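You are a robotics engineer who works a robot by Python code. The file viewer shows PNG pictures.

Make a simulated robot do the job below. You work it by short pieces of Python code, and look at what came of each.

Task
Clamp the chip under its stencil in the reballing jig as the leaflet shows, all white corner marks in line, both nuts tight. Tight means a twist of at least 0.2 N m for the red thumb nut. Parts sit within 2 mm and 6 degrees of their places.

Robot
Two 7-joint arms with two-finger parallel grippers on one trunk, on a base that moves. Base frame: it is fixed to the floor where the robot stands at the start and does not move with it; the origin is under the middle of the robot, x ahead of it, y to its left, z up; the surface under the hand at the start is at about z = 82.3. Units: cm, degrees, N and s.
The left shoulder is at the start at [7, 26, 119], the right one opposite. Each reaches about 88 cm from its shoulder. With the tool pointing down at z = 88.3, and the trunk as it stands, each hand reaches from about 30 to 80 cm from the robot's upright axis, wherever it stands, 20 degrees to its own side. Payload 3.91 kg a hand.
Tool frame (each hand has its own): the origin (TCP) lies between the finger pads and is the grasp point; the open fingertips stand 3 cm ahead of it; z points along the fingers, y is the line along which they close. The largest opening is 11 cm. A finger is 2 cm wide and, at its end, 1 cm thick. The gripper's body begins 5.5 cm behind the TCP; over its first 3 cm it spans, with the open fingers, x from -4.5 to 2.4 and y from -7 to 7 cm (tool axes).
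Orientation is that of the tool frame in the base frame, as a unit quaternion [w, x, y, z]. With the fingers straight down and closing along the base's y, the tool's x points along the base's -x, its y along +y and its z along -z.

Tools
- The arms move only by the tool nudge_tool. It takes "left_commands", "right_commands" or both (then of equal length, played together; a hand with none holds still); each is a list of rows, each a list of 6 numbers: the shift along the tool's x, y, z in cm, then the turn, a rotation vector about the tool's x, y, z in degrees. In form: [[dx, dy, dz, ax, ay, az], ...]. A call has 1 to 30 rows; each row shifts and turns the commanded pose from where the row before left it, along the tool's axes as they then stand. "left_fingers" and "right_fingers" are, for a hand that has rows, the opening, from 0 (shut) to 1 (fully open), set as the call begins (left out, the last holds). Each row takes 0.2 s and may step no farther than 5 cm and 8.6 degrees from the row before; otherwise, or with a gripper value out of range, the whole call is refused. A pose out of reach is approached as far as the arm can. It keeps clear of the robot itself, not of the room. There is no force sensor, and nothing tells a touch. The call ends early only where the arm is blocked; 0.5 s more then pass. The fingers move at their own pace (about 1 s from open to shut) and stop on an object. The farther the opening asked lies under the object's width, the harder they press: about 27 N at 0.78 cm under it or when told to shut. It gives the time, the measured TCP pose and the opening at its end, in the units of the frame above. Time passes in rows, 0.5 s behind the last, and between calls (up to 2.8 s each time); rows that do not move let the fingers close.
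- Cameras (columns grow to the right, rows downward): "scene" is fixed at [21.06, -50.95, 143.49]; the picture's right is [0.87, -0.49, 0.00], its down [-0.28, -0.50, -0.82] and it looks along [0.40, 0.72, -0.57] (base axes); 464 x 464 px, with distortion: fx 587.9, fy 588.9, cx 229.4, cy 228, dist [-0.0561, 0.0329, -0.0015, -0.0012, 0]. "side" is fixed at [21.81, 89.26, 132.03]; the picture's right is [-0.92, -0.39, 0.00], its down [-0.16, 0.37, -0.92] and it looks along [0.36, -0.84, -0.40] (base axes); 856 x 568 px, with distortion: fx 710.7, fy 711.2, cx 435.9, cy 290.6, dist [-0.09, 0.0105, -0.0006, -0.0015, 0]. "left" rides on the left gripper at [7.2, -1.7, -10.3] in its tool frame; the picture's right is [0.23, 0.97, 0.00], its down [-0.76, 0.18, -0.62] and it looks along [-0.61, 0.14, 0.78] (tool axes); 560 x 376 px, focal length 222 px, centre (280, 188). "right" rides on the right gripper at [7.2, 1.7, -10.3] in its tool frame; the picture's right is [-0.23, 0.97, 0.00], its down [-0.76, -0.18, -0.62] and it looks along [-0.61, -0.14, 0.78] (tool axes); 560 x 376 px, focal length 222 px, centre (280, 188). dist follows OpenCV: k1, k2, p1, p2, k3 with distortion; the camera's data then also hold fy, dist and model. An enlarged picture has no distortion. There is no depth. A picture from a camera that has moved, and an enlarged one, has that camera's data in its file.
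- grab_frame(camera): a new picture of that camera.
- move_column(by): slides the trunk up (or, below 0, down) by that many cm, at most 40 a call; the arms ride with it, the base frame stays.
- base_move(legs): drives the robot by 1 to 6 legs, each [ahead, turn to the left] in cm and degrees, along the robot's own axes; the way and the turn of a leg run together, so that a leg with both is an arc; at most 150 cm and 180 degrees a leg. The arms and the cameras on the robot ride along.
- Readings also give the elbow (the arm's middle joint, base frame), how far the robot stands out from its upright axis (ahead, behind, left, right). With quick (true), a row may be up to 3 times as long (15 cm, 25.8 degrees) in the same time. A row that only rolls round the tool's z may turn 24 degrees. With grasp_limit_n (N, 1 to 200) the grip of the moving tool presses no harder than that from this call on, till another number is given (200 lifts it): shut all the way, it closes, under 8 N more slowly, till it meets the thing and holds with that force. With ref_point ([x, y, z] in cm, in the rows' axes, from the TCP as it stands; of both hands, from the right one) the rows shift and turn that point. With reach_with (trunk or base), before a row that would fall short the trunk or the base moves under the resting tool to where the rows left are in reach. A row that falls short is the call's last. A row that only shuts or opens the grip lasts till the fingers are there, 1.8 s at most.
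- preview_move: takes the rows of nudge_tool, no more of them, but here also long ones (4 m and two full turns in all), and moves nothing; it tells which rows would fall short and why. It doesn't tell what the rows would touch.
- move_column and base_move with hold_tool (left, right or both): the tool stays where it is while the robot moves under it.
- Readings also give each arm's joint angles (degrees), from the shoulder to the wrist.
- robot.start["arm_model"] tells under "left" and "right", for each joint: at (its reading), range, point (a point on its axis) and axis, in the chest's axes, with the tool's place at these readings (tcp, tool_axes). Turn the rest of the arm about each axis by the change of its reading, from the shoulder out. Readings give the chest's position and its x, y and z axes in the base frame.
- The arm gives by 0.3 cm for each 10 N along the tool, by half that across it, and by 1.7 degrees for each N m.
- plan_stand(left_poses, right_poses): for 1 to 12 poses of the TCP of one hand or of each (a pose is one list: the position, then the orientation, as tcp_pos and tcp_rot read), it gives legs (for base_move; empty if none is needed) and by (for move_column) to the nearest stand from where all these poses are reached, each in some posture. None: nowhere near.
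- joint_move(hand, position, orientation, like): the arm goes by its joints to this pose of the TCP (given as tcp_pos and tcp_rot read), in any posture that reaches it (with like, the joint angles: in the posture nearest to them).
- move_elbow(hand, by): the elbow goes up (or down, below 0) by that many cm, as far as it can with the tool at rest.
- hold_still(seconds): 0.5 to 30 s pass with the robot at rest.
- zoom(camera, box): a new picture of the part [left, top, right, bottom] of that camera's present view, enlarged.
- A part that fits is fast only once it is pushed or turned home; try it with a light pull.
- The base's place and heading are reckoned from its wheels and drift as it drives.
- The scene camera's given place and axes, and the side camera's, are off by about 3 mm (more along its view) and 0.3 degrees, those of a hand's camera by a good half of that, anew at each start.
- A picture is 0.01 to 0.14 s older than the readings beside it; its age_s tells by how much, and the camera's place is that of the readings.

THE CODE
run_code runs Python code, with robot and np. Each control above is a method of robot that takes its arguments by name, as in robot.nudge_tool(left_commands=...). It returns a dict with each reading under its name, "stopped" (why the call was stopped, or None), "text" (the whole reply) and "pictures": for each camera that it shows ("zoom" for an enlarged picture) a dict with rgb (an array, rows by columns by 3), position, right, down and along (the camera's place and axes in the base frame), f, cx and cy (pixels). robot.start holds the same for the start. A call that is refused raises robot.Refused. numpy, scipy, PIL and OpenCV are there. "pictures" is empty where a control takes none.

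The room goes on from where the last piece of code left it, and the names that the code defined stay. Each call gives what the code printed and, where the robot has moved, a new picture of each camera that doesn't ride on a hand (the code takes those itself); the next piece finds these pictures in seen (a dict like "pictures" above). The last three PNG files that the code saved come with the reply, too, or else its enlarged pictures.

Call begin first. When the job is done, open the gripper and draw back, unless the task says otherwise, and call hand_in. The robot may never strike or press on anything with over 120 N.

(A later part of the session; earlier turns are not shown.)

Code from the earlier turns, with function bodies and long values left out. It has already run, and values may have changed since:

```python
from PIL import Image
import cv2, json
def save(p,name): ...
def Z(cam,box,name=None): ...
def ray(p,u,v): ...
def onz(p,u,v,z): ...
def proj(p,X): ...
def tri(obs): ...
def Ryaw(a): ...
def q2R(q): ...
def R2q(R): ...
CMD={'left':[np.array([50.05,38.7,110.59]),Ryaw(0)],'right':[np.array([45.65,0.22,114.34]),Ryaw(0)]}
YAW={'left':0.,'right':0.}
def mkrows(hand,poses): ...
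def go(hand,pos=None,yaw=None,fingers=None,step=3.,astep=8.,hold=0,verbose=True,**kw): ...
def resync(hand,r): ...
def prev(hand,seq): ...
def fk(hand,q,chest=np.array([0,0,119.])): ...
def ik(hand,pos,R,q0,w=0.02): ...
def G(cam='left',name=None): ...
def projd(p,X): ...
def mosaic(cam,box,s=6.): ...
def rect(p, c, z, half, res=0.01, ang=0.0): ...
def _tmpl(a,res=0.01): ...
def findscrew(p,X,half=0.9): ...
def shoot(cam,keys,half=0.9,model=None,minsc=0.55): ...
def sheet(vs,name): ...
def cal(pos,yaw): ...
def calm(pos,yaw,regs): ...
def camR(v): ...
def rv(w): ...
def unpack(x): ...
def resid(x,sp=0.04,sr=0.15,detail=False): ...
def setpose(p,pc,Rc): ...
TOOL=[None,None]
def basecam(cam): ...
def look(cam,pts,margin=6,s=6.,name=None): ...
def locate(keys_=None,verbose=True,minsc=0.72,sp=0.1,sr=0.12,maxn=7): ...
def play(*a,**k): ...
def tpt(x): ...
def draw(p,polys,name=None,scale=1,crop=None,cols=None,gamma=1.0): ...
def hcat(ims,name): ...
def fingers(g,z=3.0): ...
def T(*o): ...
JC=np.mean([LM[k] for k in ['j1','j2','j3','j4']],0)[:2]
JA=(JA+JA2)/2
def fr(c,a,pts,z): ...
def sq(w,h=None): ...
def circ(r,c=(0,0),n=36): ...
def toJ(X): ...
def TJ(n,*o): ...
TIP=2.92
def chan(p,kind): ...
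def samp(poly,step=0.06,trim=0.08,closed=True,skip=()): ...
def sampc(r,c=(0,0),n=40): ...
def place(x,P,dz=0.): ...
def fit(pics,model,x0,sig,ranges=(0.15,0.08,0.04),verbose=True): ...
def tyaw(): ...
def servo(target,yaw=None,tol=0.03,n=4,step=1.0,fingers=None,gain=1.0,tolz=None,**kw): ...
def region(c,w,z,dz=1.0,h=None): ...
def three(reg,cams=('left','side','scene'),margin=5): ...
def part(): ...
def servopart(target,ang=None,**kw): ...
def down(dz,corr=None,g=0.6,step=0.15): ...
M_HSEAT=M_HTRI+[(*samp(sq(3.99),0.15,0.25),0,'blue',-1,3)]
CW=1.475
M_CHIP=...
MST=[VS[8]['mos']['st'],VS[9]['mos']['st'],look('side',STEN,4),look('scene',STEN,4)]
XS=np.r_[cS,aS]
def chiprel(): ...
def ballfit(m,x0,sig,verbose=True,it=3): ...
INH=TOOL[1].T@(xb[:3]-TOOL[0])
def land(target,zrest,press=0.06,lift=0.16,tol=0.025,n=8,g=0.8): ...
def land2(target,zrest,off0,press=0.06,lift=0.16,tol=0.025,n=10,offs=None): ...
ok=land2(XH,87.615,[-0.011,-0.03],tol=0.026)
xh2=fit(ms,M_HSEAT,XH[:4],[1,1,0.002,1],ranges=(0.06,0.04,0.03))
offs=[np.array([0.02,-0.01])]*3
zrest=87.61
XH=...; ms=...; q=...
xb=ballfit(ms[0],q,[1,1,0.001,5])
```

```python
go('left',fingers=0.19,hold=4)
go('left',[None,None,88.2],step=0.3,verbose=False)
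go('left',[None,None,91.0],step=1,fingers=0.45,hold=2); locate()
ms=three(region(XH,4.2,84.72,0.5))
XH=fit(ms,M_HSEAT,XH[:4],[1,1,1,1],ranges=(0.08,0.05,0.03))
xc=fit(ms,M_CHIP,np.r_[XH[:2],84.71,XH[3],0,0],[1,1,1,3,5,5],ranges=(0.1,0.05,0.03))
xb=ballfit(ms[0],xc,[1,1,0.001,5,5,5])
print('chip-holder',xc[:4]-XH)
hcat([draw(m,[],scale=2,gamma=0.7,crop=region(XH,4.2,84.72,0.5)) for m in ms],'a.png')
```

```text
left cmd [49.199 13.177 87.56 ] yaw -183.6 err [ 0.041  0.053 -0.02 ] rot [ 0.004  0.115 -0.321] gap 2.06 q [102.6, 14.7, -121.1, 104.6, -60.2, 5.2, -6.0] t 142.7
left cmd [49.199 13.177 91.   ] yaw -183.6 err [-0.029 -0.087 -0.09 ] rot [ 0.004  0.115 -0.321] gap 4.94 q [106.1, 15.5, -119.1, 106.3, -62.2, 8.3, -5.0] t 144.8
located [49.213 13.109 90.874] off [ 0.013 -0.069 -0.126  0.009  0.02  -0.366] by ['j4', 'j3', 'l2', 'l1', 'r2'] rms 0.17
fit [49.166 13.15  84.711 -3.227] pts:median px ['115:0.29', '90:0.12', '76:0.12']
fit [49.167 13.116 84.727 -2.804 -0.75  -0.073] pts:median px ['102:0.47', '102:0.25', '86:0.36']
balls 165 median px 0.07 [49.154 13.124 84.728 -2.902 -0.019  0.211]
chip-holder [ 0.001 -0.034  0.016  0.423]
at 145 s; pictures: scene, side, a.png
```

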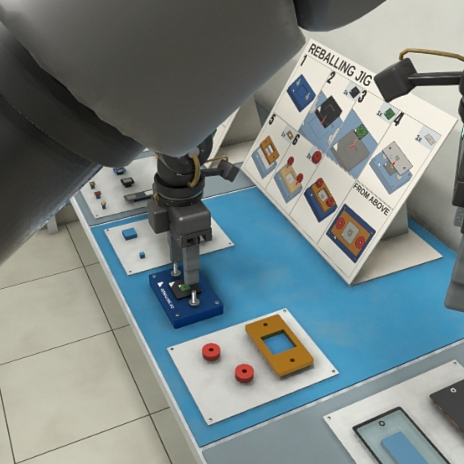

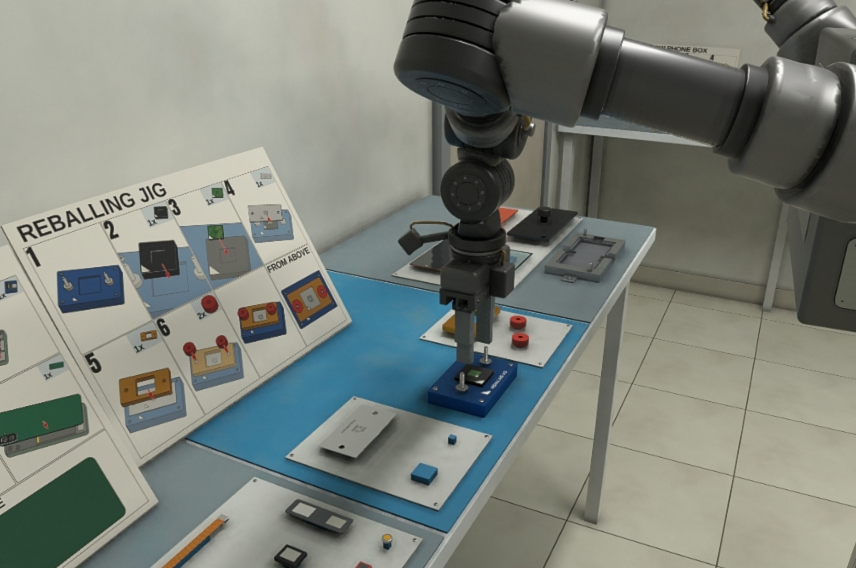

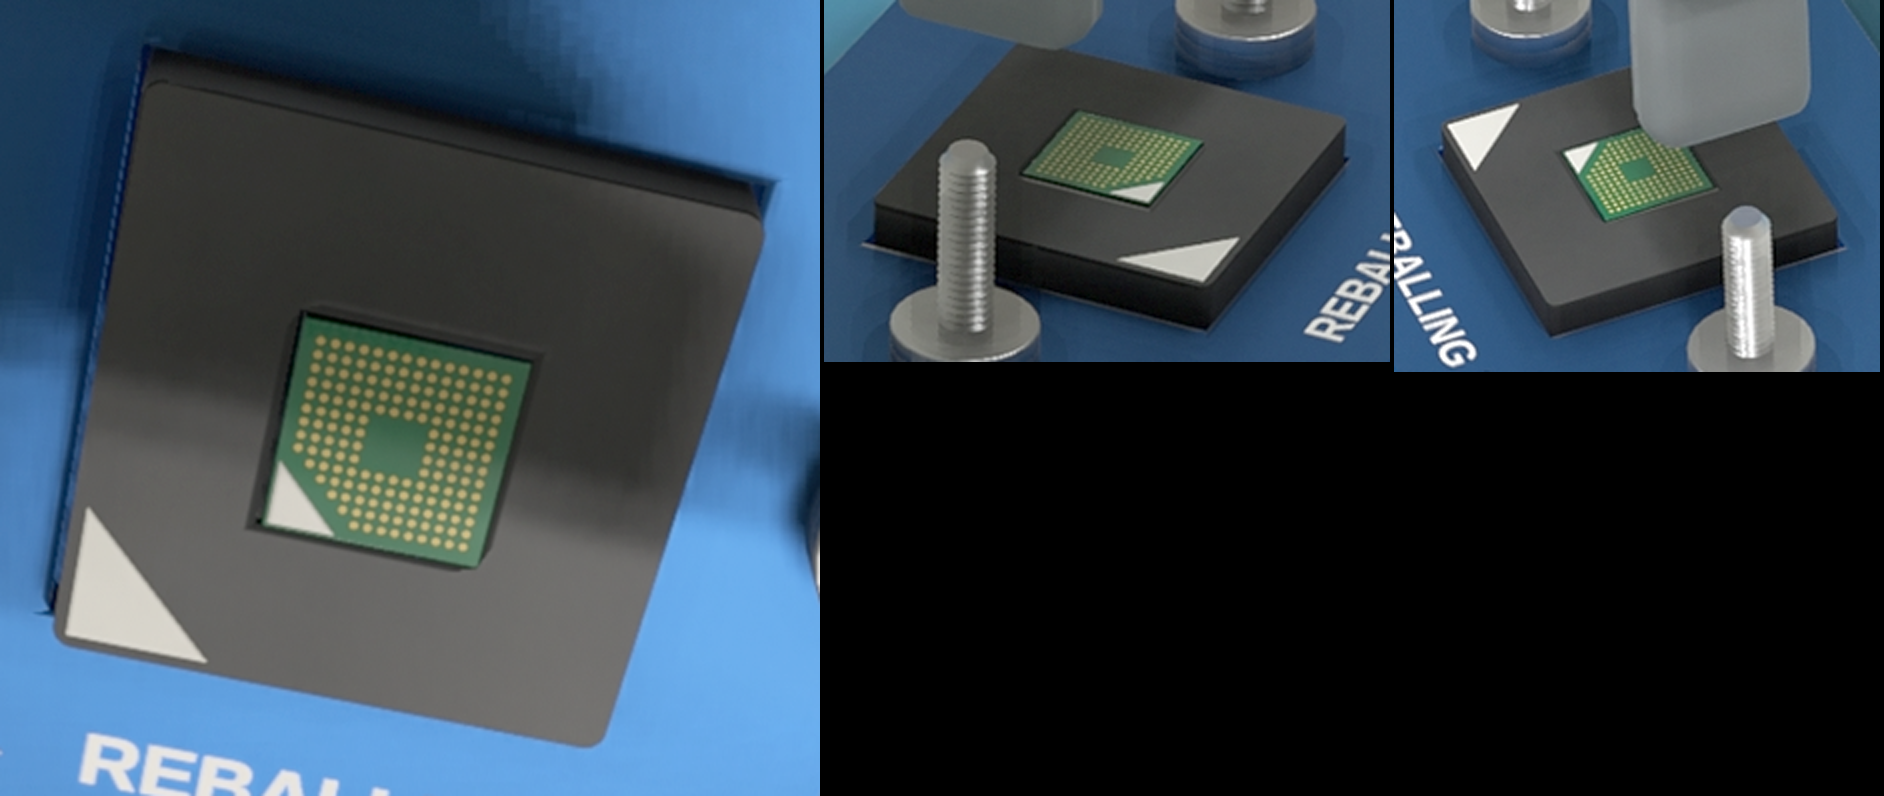

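```python
go('left',[XS[0],XS[1],91.5],XS[3]-90,fingers=0.6,step=2.5,hold=1)
go('left',[XS[0],XS[1],88.2],step=1,hold=2); locate()
SW,SL=4.93,9.53
def sreg(x): return np.r_[place(x,sq(SW,SL)),place(x,sq(SW,SL),-0.3)]
ms=three(sreg(XS))
def inv(m): n={k:v for k,v in m.items() if not k.startswith('_c')}; n['rgb']=255-m['rgb']; return n
xs=ballfit(inv(ms[0]),XS,[1,1,0.001,5])
xs2=ballfit(inv(MST[0]),XS,[1,1,0.001,5])
def sdraw(x): return [place(x,sq(SW,SL)),place(x,circ(0.33,(0,3.787))),place(x,circ(0.33,(0,-3.787))),place(x,[[-1.68,1.68],[-1.68,0.9],[-0.9,1.68]])]
hcat([draw(m,sdraw(xs),scale=1,gamma=0.8) for m in ms],'a.png')
```

```text
left cmd [57.66  28.905 91.5  ] yaw -92.3 err [ 0.08   0.025 -0.21 ] rot [-0.159  0.165 -0.007] gap 6.56 q [103.1, 31.4, -117.1, 87.3, -70.4, 12.3, 53.0] t 147.9
left cmd [57.66  28.905 88.2  ] yaw -92.3 err [-0.05   0.015 -0.07 ] rot [ 0.003  0.162 -0.169] gap 6.56 q [99.6, 30.8, -118.6, 86.1, -67.0, 10.0, 52.8] t 149.2
located [57.557 28.85  88.097] off [-0.103 -0.055 -0.103  0.044  0.122 -0.176] by ['l4', 'l3', 'l2'] rms 0.08
balls 165 median px 0.06 [57.653 28.906 83.726 -2.168]
balls 165 median px 0.06 [57.658 28.91  83.726 -2.172]
at 149 s; pictures: scene, side, a.png
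```

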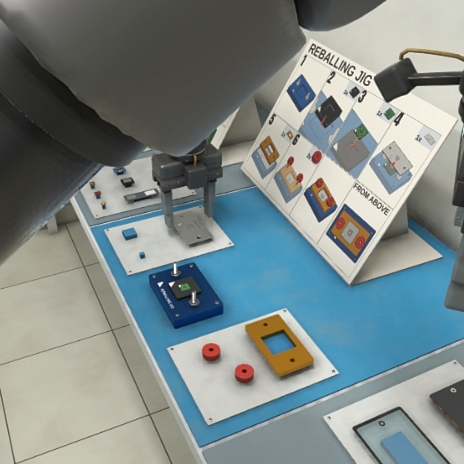

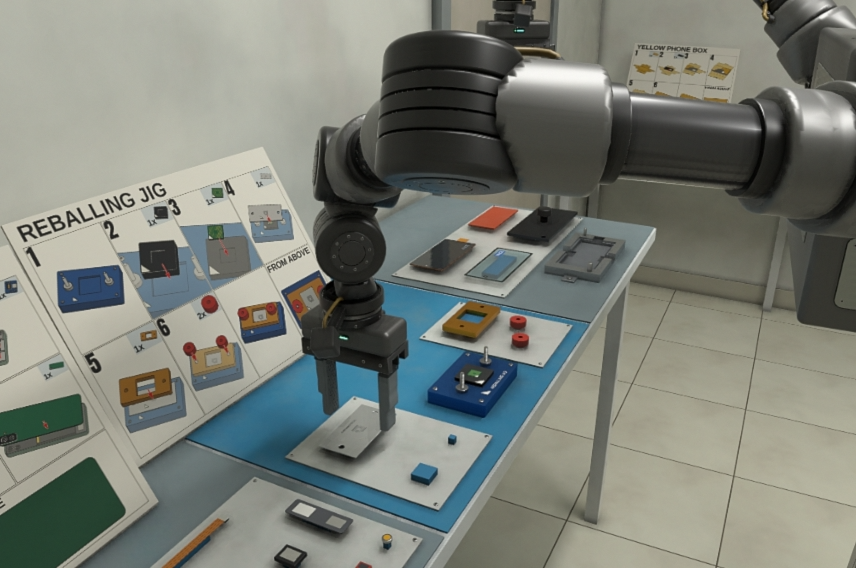

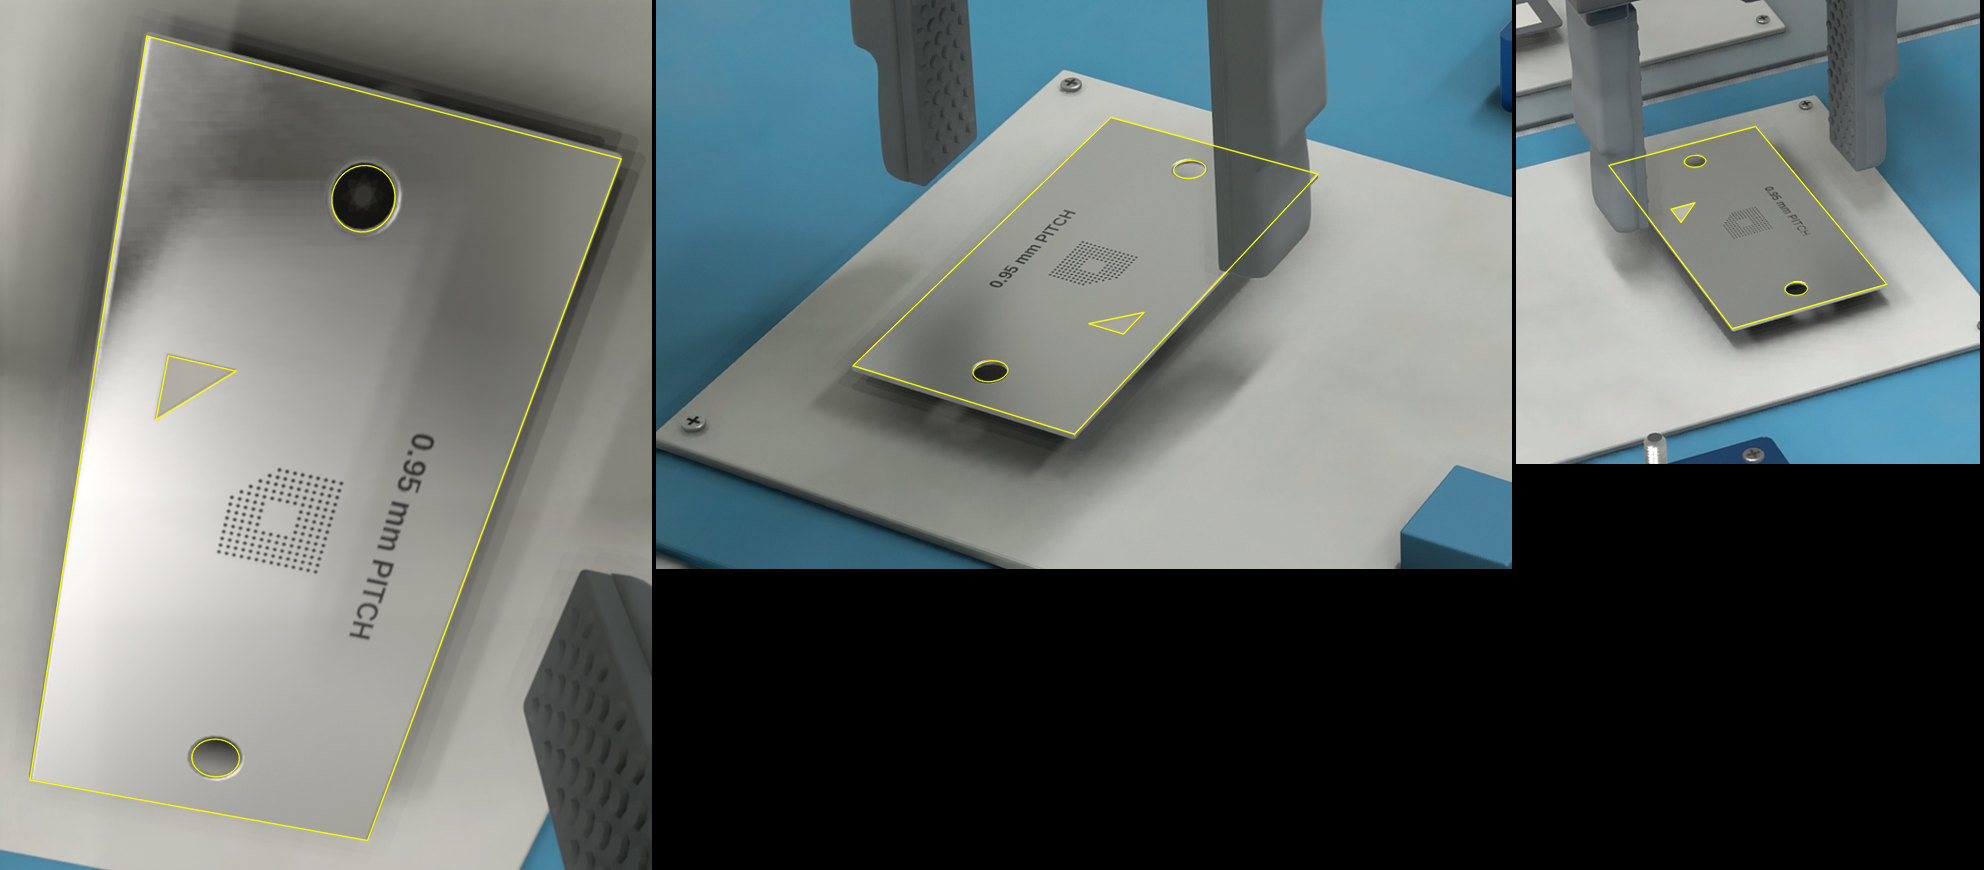

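```python
XS=xs
servo([XS[0],XS[1],86.3],XS[3]-90,tol=0.05,n=3,step=0.5,gain=0.6,tolz=0.08)
m=look('left',place(XS,sq(2)),3); xs=ballfit(inv(m),XS,[1,1,0.001,5])
if np.abs(xs[:2]-XS[:2]).max()<0.1:
    go('left',fingers=0.5,hold=2)
    go('left',fingers=0.0,hold=6,grasp_limit_n=10)
    go('left',[None,None,CMD['left'][0][2]+1.0],step=0.25,hold=1); locate()
    q=np.r_[tpt([0,0,2.57]),tyaw()+90]
    ms=three(sreg(q)); hcat([m['rgb'] for m in ms],'a.png')
```

```text
located [57.69  28.809 86.323] off [-0.065 -0.152 -0.08   0.027 -0.064 -0.443] by ['l4', 'l2'] rms 0.04
located [57.64  28.914 86.305] off [-0.093 -0.105 -0.085  0.002 -0.018 -0.069] by ['l4', 'l2'] rms 0.01
servo left error [ 0.012 -0.009 -0.005] yaw -91.90057300553977
balls 165 median px 0.07 [57.64  28.917 83.765 -2.169]
left cmd [57.733 29.019 86.39 ] yaw -91.8 err [ 0.127 -0.019 -0.12 ] rot [-0.077  0.244  0.049] gap 5.95 q [97.5, 30.4, -118.7, 84.4, -65.8, 9.0, 52.4] t 152.9
left cmd [57.733 29.019 86.39 ] yaw -91.8 err [ 0.127 -0.029 -0.15 ] rot [-0.157  0.327  0.049] gap 4.93 q [97.4, 30.3, -118.7, 84.3, -65.9, 9.1, 52.3] t 155.5
left cmd [57.733 29.019 87.39 ] yaw -91.8 err [ 0.097 -0.189  0.   ] rot [-0.157  0.327  0.049] gap 4.93 q [98.5, 30.5, -118.2, 84.9, -66.9, 9.6, 52.7] t 156.7
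located [57.718 28.86  87.34 ] off [-0.015 -0.159 -0.05   0.018  0.222 -0.03 ] by ['l4', 'l3', 'l2'] rms 0.09
at 157 s; pictures: scene, side
```

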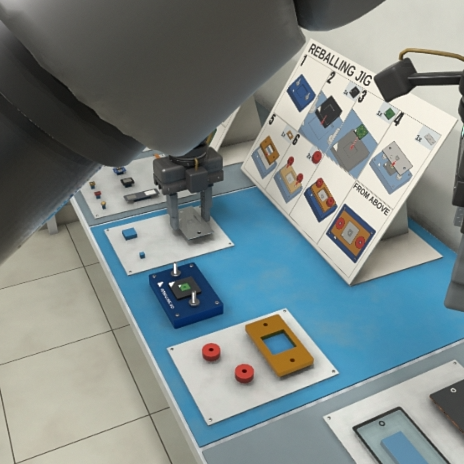

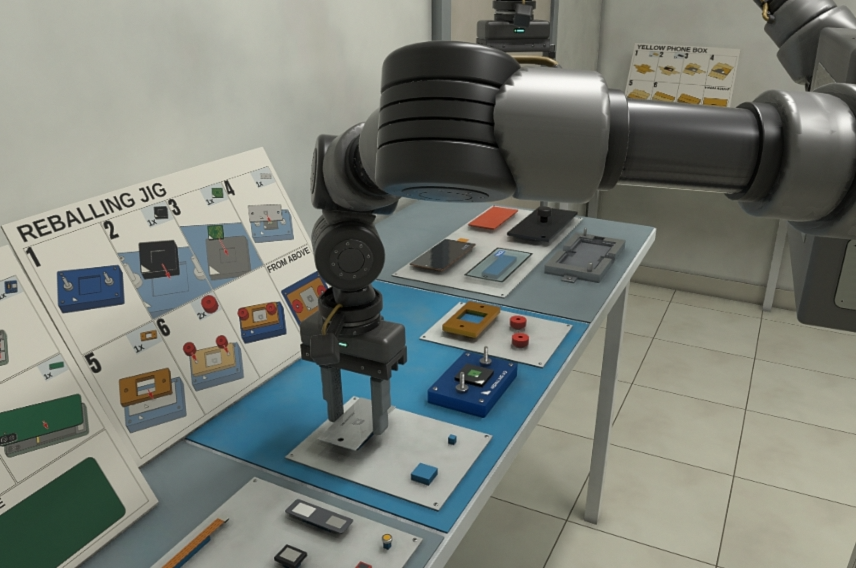

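```python
def hcat(ims,name):
    h=max(i.shape[0] for i in ims); im=np.hstack([np.pad(i,((0,h-i.shape[0]),(0,4),(0,0))) for i in ims])
    if im.shape[1]>1900: s=1900/im.shape[1]; im=cv2.resize(im,None,fx=s,fy=s,interpolation=cv2.INTER_AREA)
    Image.fromarray(im).save(name)
go('left',[None,None,91.5],step=1.0,verbose=False)
go('left',[JC[0],JC[1],91.5],JA-90,step=2,hold=1)
go('left',[JC[0],JC[1],90.2],step=0.5,hold=2); locate()
q=np.r_[tpt([0,0,2.57]),tyaw()+90]
ms=three(sreg(q))
M_STEN=[(*samp(sq(SW,SL),0.2,0.2),0,'blue',-1,6),(*sampc(0.335,(0,3.787)),0,'gray',0,4),(*sampc(0.335,(0,-3.787)),0,'gray',0,4),(*samp([[-1.68,1.68],[-1.68,0.9],[-0.9,1.68]]),0,'gray',0,3)]
x=fit(ms,M_STEN,np.r_[q,0,0],[1,1,1,3,3,3])
xb=ballfit(inv(ms[0]),x,[1,1,0.001,5,0.01,0.01])
hcat([draw(m,sdraw(xb),scale=1,gamma=0.8) for m in ms],'a.png')
print('in jig',toJ(xb[:3]),xb[3]-JA,'in tool',TOOL[1].T@(xb[:3]-TOOL[0]))
```

```text
left cmd [49.183 13.169 91.5  ] yaw -93.4 err [ 0.167 -0.199 -0.08 ] rot [-0.153  0.329  0.033] gap 4.93 q [103.0, 17.2, -113.1, 106.0, -68.2, 7.1, 84.3] t 160.5
left cmd [49.183 13.169 90.2  ] yaw -93.4 err [ 0.107 -0.099 -0.09 ] rot [-0.157  0.167  0.116] gap 4.93 q [101.5, 17.0, -113.6, 105.2, -67.6, 5.7, 83.8] t 161.6
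located [49.221 13.074 90.124] off [ 0.038 -0.095 -0.076 -0.09   0.213  0.037] by ['j1', 'j4', 'l3'] rms 0.10
fit [49.228 13.141 87.543 -2.874  0.167  0.018] pts:median px ['161:0.87', '127:0.63', '119:0.49']
balls 165 median px 0.07 [49.22  13.125 87.57  -3.123  0.165  0.017]
in jig [ 0.04  -0.042 87.57 ] 0.2336240446935145 in tool [0.055 0.006 2.554]
at 162 s; pictures: scene, side, a.png
```

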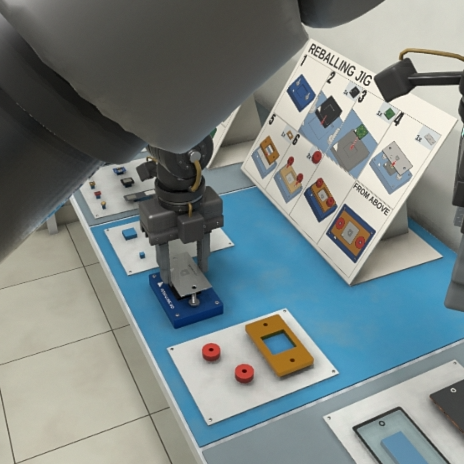

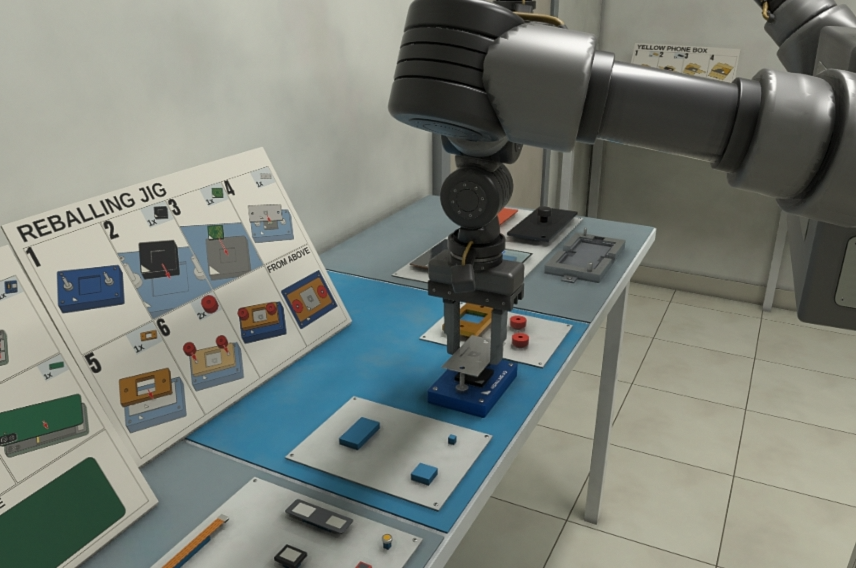

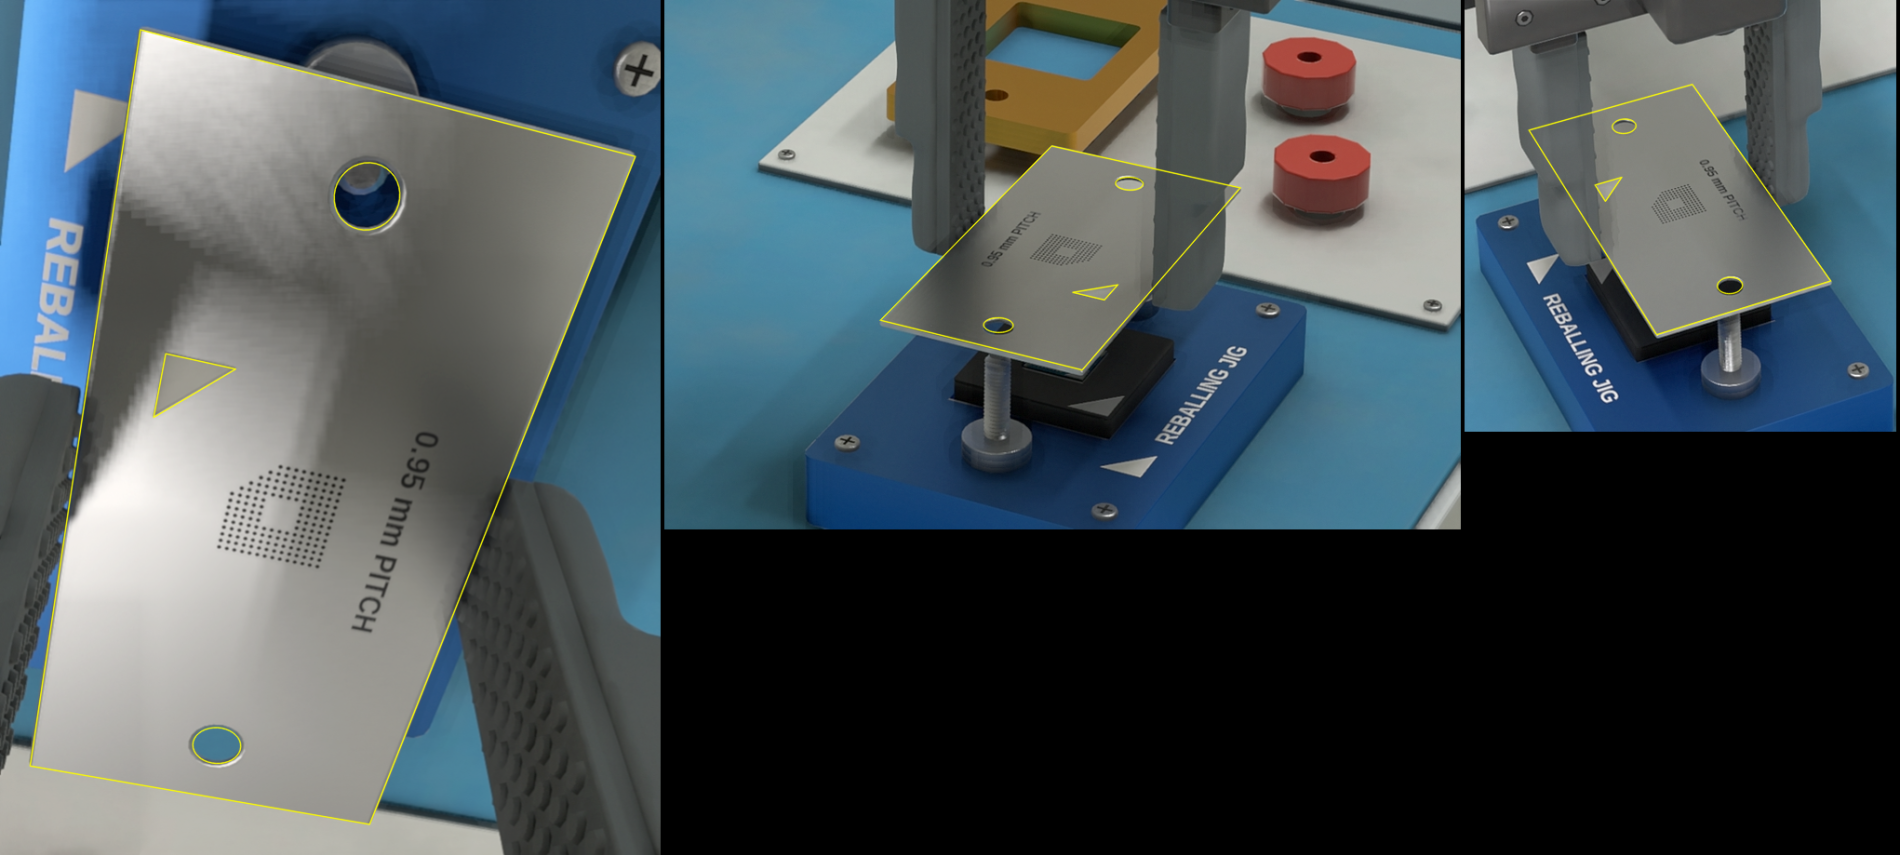

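```python
INH=TOOL[1].T@(xb[:3]-TOOL[0]); INA=xb[3]-tyaw()
go('left',yaw=YAW['left']-0.2,verbose=False); locate()
def down(dz,corr=None,g=0.4,step=0.15):
    p=CMD['left'][0].copy(); p[2]-=dz
    if corr is not None and TOOL[0] is not None: p[:2]+=g*(np.array(corr[:2])-part()[:2])
    go('left',p,step=step,hold=1,verbose=False); d=locate(verbose=False,maxn=5); q=part(); print('cmd z %.3f'%p[2],'part',toJ(q[:3]),'ang %.2f'%(q[3]-JA),'off',d); return q
for dz in [0.3,0.2,0.2,0.2,0.2]:
    q=down(dz,JC,g=0.5)
ms=three(sreg(q))
x=fit(ms,M_STEN,np.r_[q,0,0],[1,1,1,3,3,3])
hcat([m['rgb'] for m in ms],'a.png')
```

```text
located [49.194 13.087 90.125] off [ 0.011 -0.081 -0.075 -0.044  0.065 -0.019] by ['j1', 'j4', 'l3'] rms 0.03
cmd z 89.900 part [ 0.069 -0.026 87.353] ang -0.23 off [ 0.062 -0.1    0.007  0.006 -0.1   -0.227]
cmd z 89.700 part [-0.014  0.013 87.066] ang -0.24 off [ 0.016 -0.071 -0.08  -0.004 -0.08  -0.241]
cmd z 89.500 part [ 0.015  0.016 86.922] ang -0.22 off [ 0.038 -0.063 -0.023  0.005 -0.078 -0.22 ]
cmd z 89.300 part [ 0.004 -0.036 86.754] ang -0.22 off [ 0.031 -0.107  0.009  0.02  -0.121 -0.217]
cmd z 89.100 part [-0.044 -0.015 86.5  ] ang -0.27 off [-0.011 -0.116 -0.046  0.329 -0.026 -0.27 ]
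fit [49.13  13.16  86.499 -3.554  0.371 -0.509] pts:median px ['158:0.94', '117:0.45', '124:0.35']
at 166 s; pictures: scene, side, a.png
```

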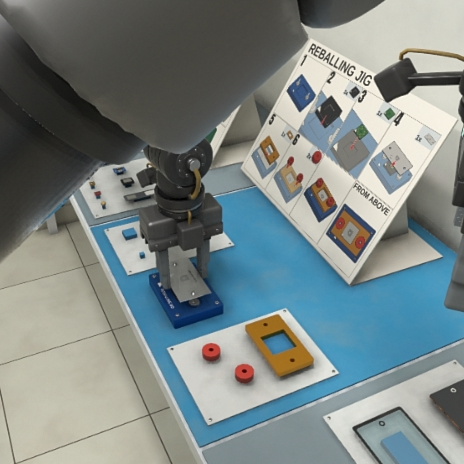

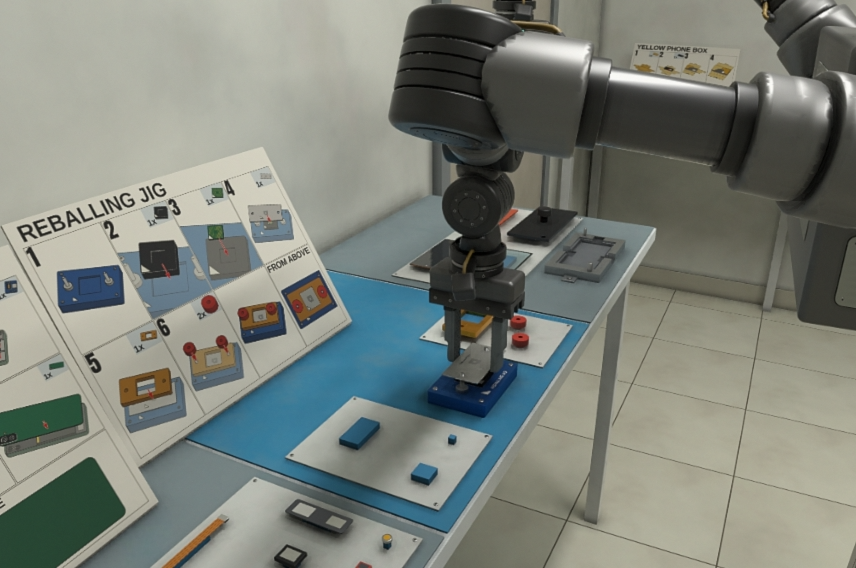

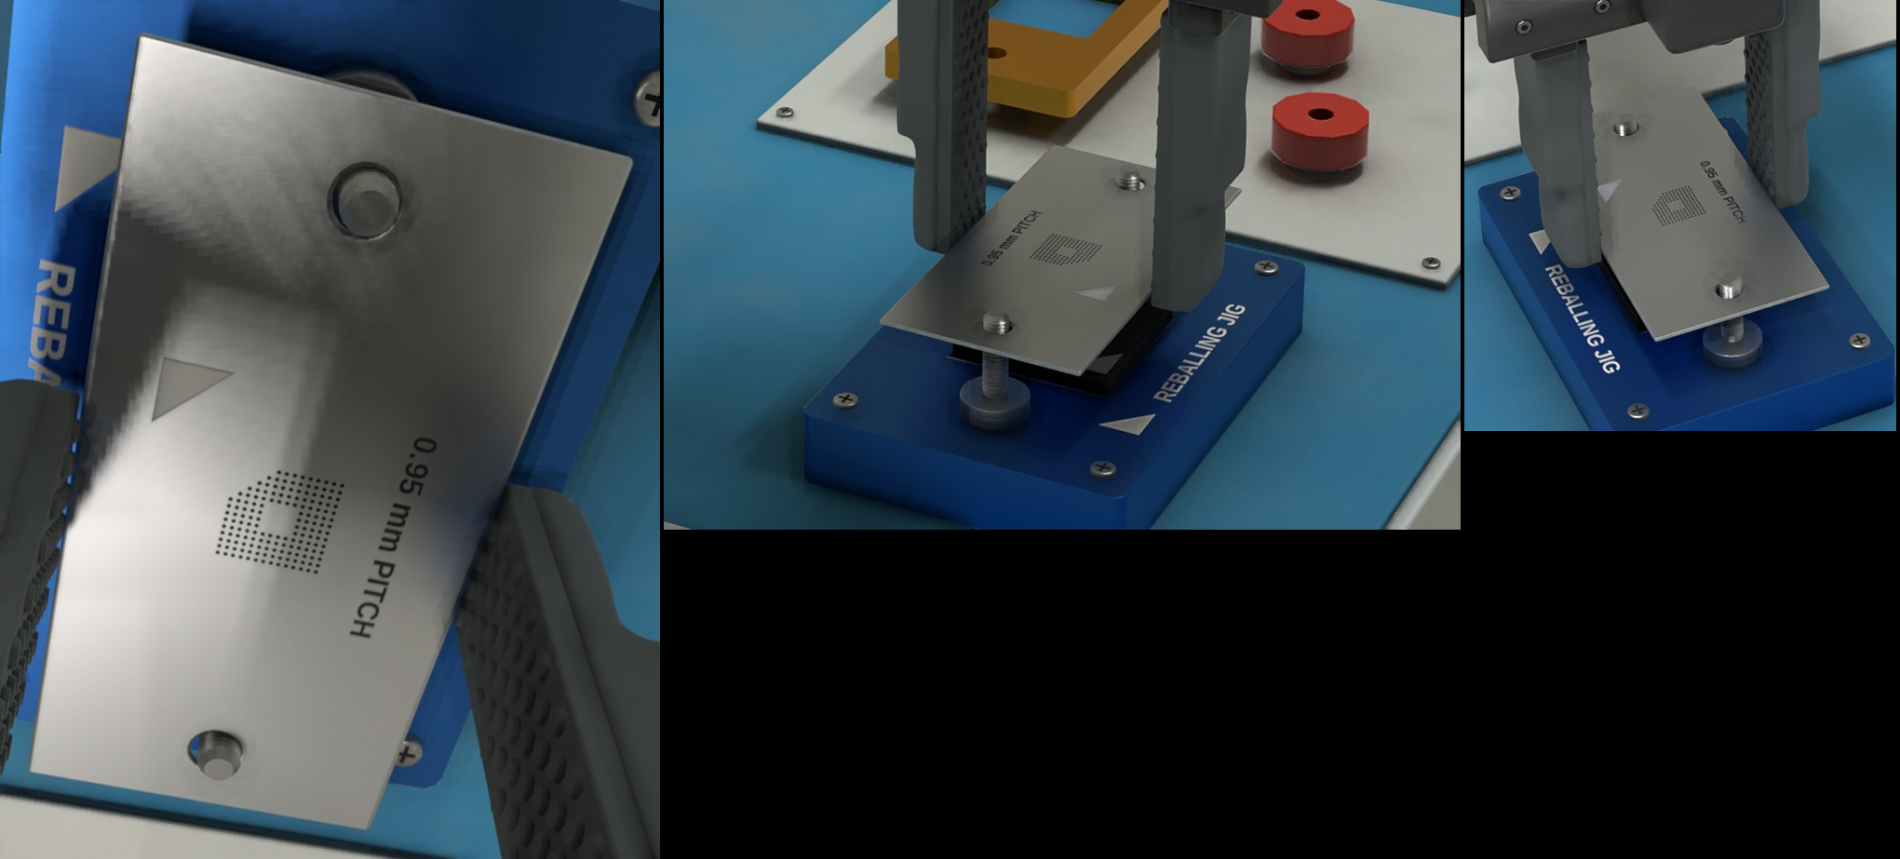

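```python
for dz in [0.4,0.4,0.4,0.3,0.13,0.08]:
    q=down(dz,JC,g=0.4)
ms=three(sreg(q))
x=fit(ms,M_STEN,np.r_[q,0,0],[1,1,1,3,3,3])
hcat([m['rgb'] for m in ms],'a.png')
```

```text
cmd z 88.700 part [ 0.036  0.031 86.084] ang -0.29 off [ 0.053 -0.079 -0.062  0.323 -0.033 -0.286]
cmd z 88.300 part [ 0.038 -0.019 85.771] ang -0.26 off [ 0.069 -0.118  0.025  0.346 -0.02  -0.252]
cmd z 87.900 part [-0.014  0.038 85.327] ang -0.27 off [ 0.035 -0.067 -0.019  0.343 -0.009 -0.27 ]
cmd z 87.600 part [-0.016 -0.041 85.032] ang -0.26 off [ 0.023 -0.13  -0.014  0.345 -0.012 -0.258]
cmd z 87.470 part [ 0.004 -0.05  84.909] ang -0.28 off [ 0.035 -0.155 -0.007  0.321 -0.009 -0.281]
cmd z 87.390 part [ 0.038 -0.014 84.887] ang -0.28 off [ 0.073 -0.137  0.051  0.243  0.016 -0.273]
fit [49.196 13.127 84.884 -3.686  0.125 -0.631] pts:median px ['128:0.82', '145:0.58', '151:0.89']
at 171 s; pictures: scene, side, a.png
```

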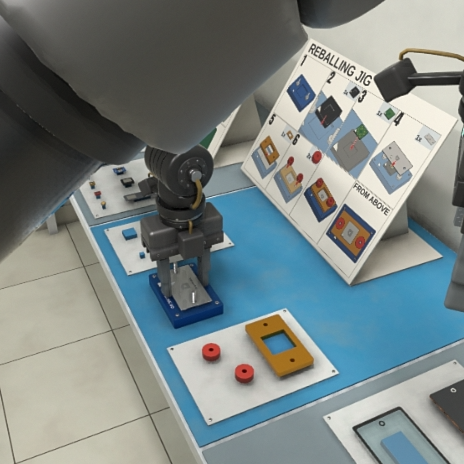

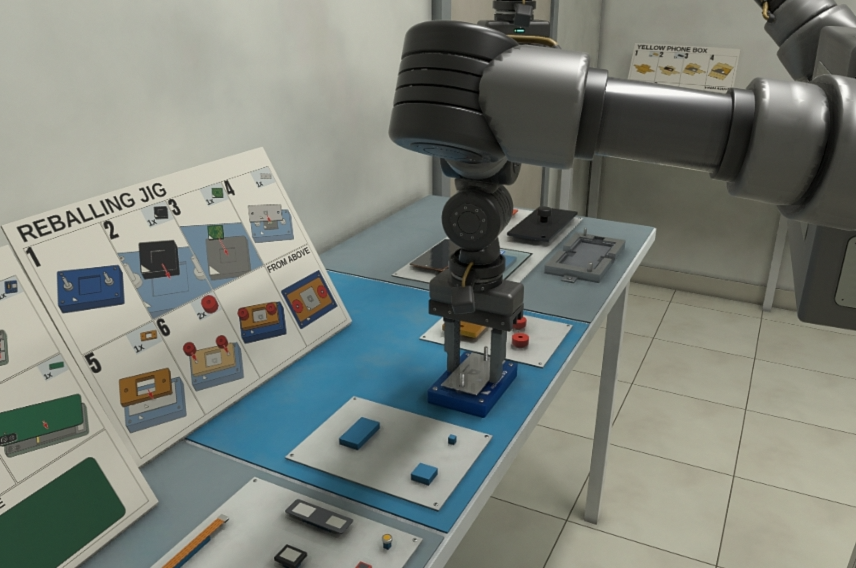

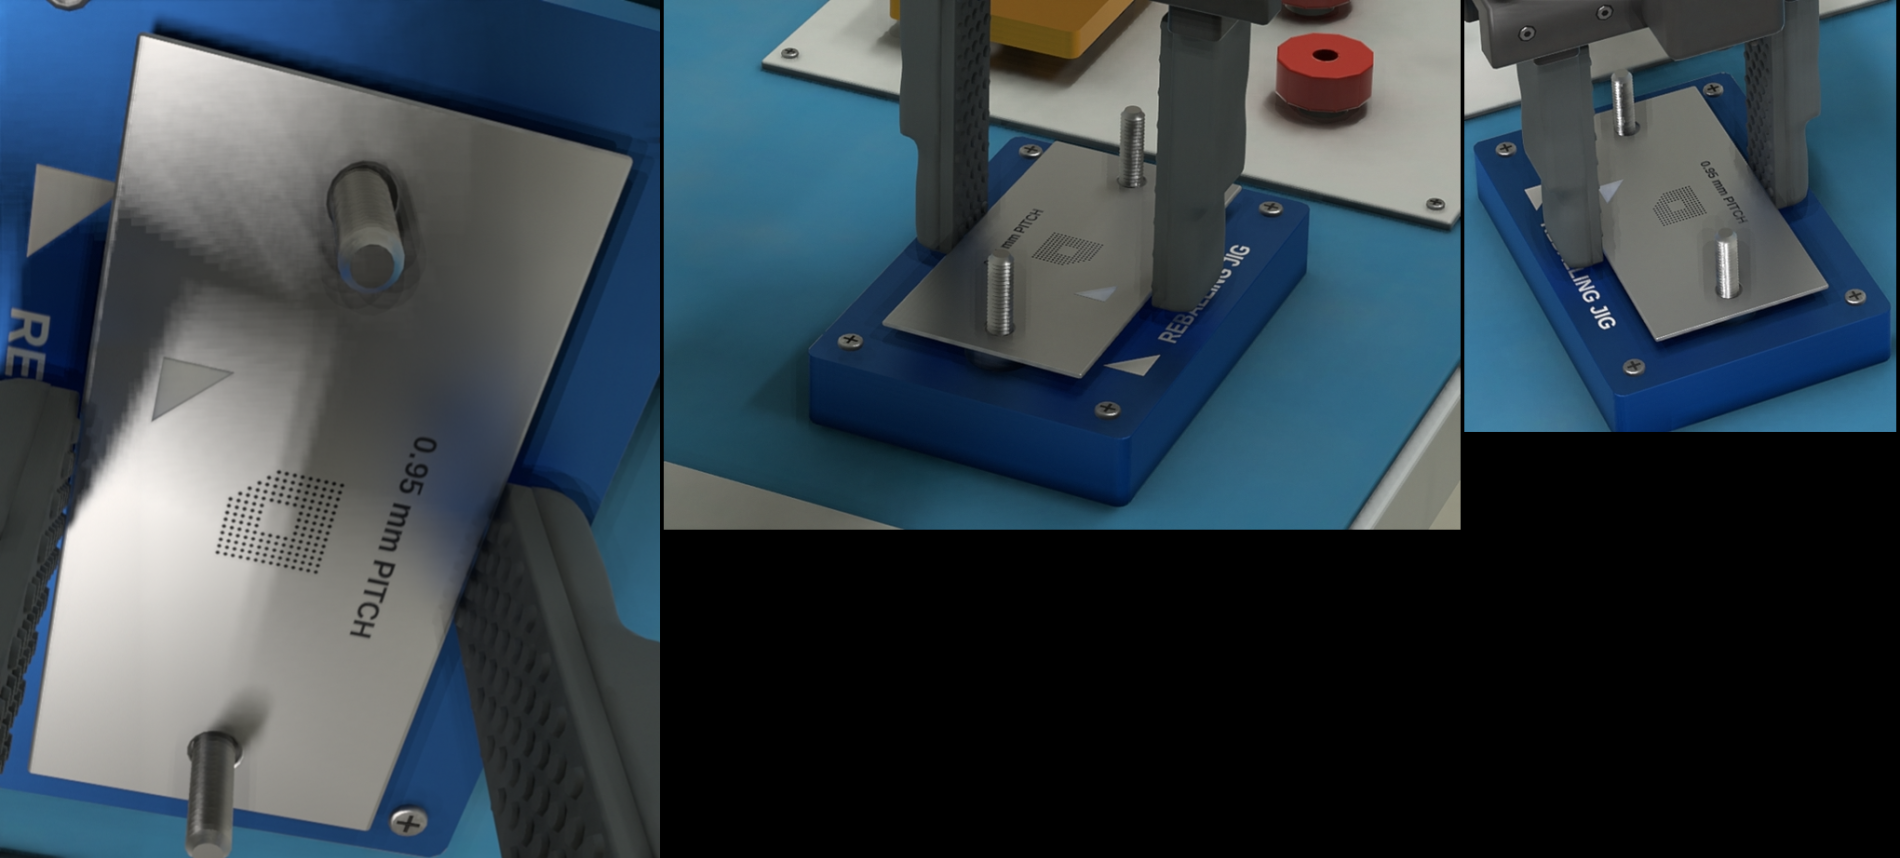

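```python
go('left',fingers=0.58,hold=4)
go('left',[None,None,91.5],step=0.8,hold=2); locate()
ms=three(sreg(q))
x=fit(ms,M_STEN,np.r_[q,0,0],[1,1,1,3,3,3]); xb=ballfit(inv(ms[0]),x,[1,1,0.001,5,0.01,0.01]); print('stencil in jig',toJ(xb[:3]),xb[3]-JA)
XSF=xb
hcat([m['rgb'] for m in ms],'a.png')
go('left',[54,-3.5,92],JA-90,fingers=0.65,step=2.5,hold=2); locate()
CLREG=[[51,-9,84.2],[58.5,-9,84.2],[58.5,2.5,84.2],[51,2.5,84.2]]
MC=three(CLREG)
hcat([m['rgb'] for m in MC],'b.png'); print([m['rgb'].shape for m in MC])
```

```text
left cmd [49.138 13.225 87.39 ] yaw -93.6 err [ 0.212 -0.035  0.04 ] rot [ 0.245  0.073 -0.17 ] gap 6.34 q [98.3, 16.3, -114.9, 103.5, -66.5, 2.7, 82.3] t 172.3
left cmd [49.138 13.225 91.5  ] yaw -93.6 err [ 0.122 -0.305  0.   ] rot [ 0.245  0.073 -0.17 ] gap 6.34 q [103.7, 16.9, -113.3, 106.3, -68.2, 7.4, 84.3] t 174.1
located [49.113 13.046 91.521] off [-0.024 -0.179  0.021  0.213 -0.023 -0.248] by ['j1', 'j4', 'j2', 'j3', 'l3'] rms 0.15
fit [49.2   13.162 84.864 -3.62   0.02  -1.508] pts:median px ['151:0.87', '200:0.76', '183:0.77']
balls 165 median px 0.14 [49.224 13.149 84.864 -3.301  0.02  -1.505]
stencil in jig [ 0.043 -0.017 84.864] 0.055806567979275634
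left cmd [54.  -3.5 92. ] yaw -93.4 err [0.   0.06 0.06] rot [-0.088 -0.241  0.116] gap 7.18 q [101.5, -9.3, -112.7, 72.4, -69.8, 17.9, 79.4] t 176.2
located [54.036 -3.41  92.065] off [ 0.036  0.09   0.065  0.044 -0.158  0.019] by ['r4', 'r3', 'r2'] rms 0.20
[(948, 757, 3), (569, 856, 3), (493, 601, 3)]
at 176 s; pictures: scene, side, a.png, b.png
```

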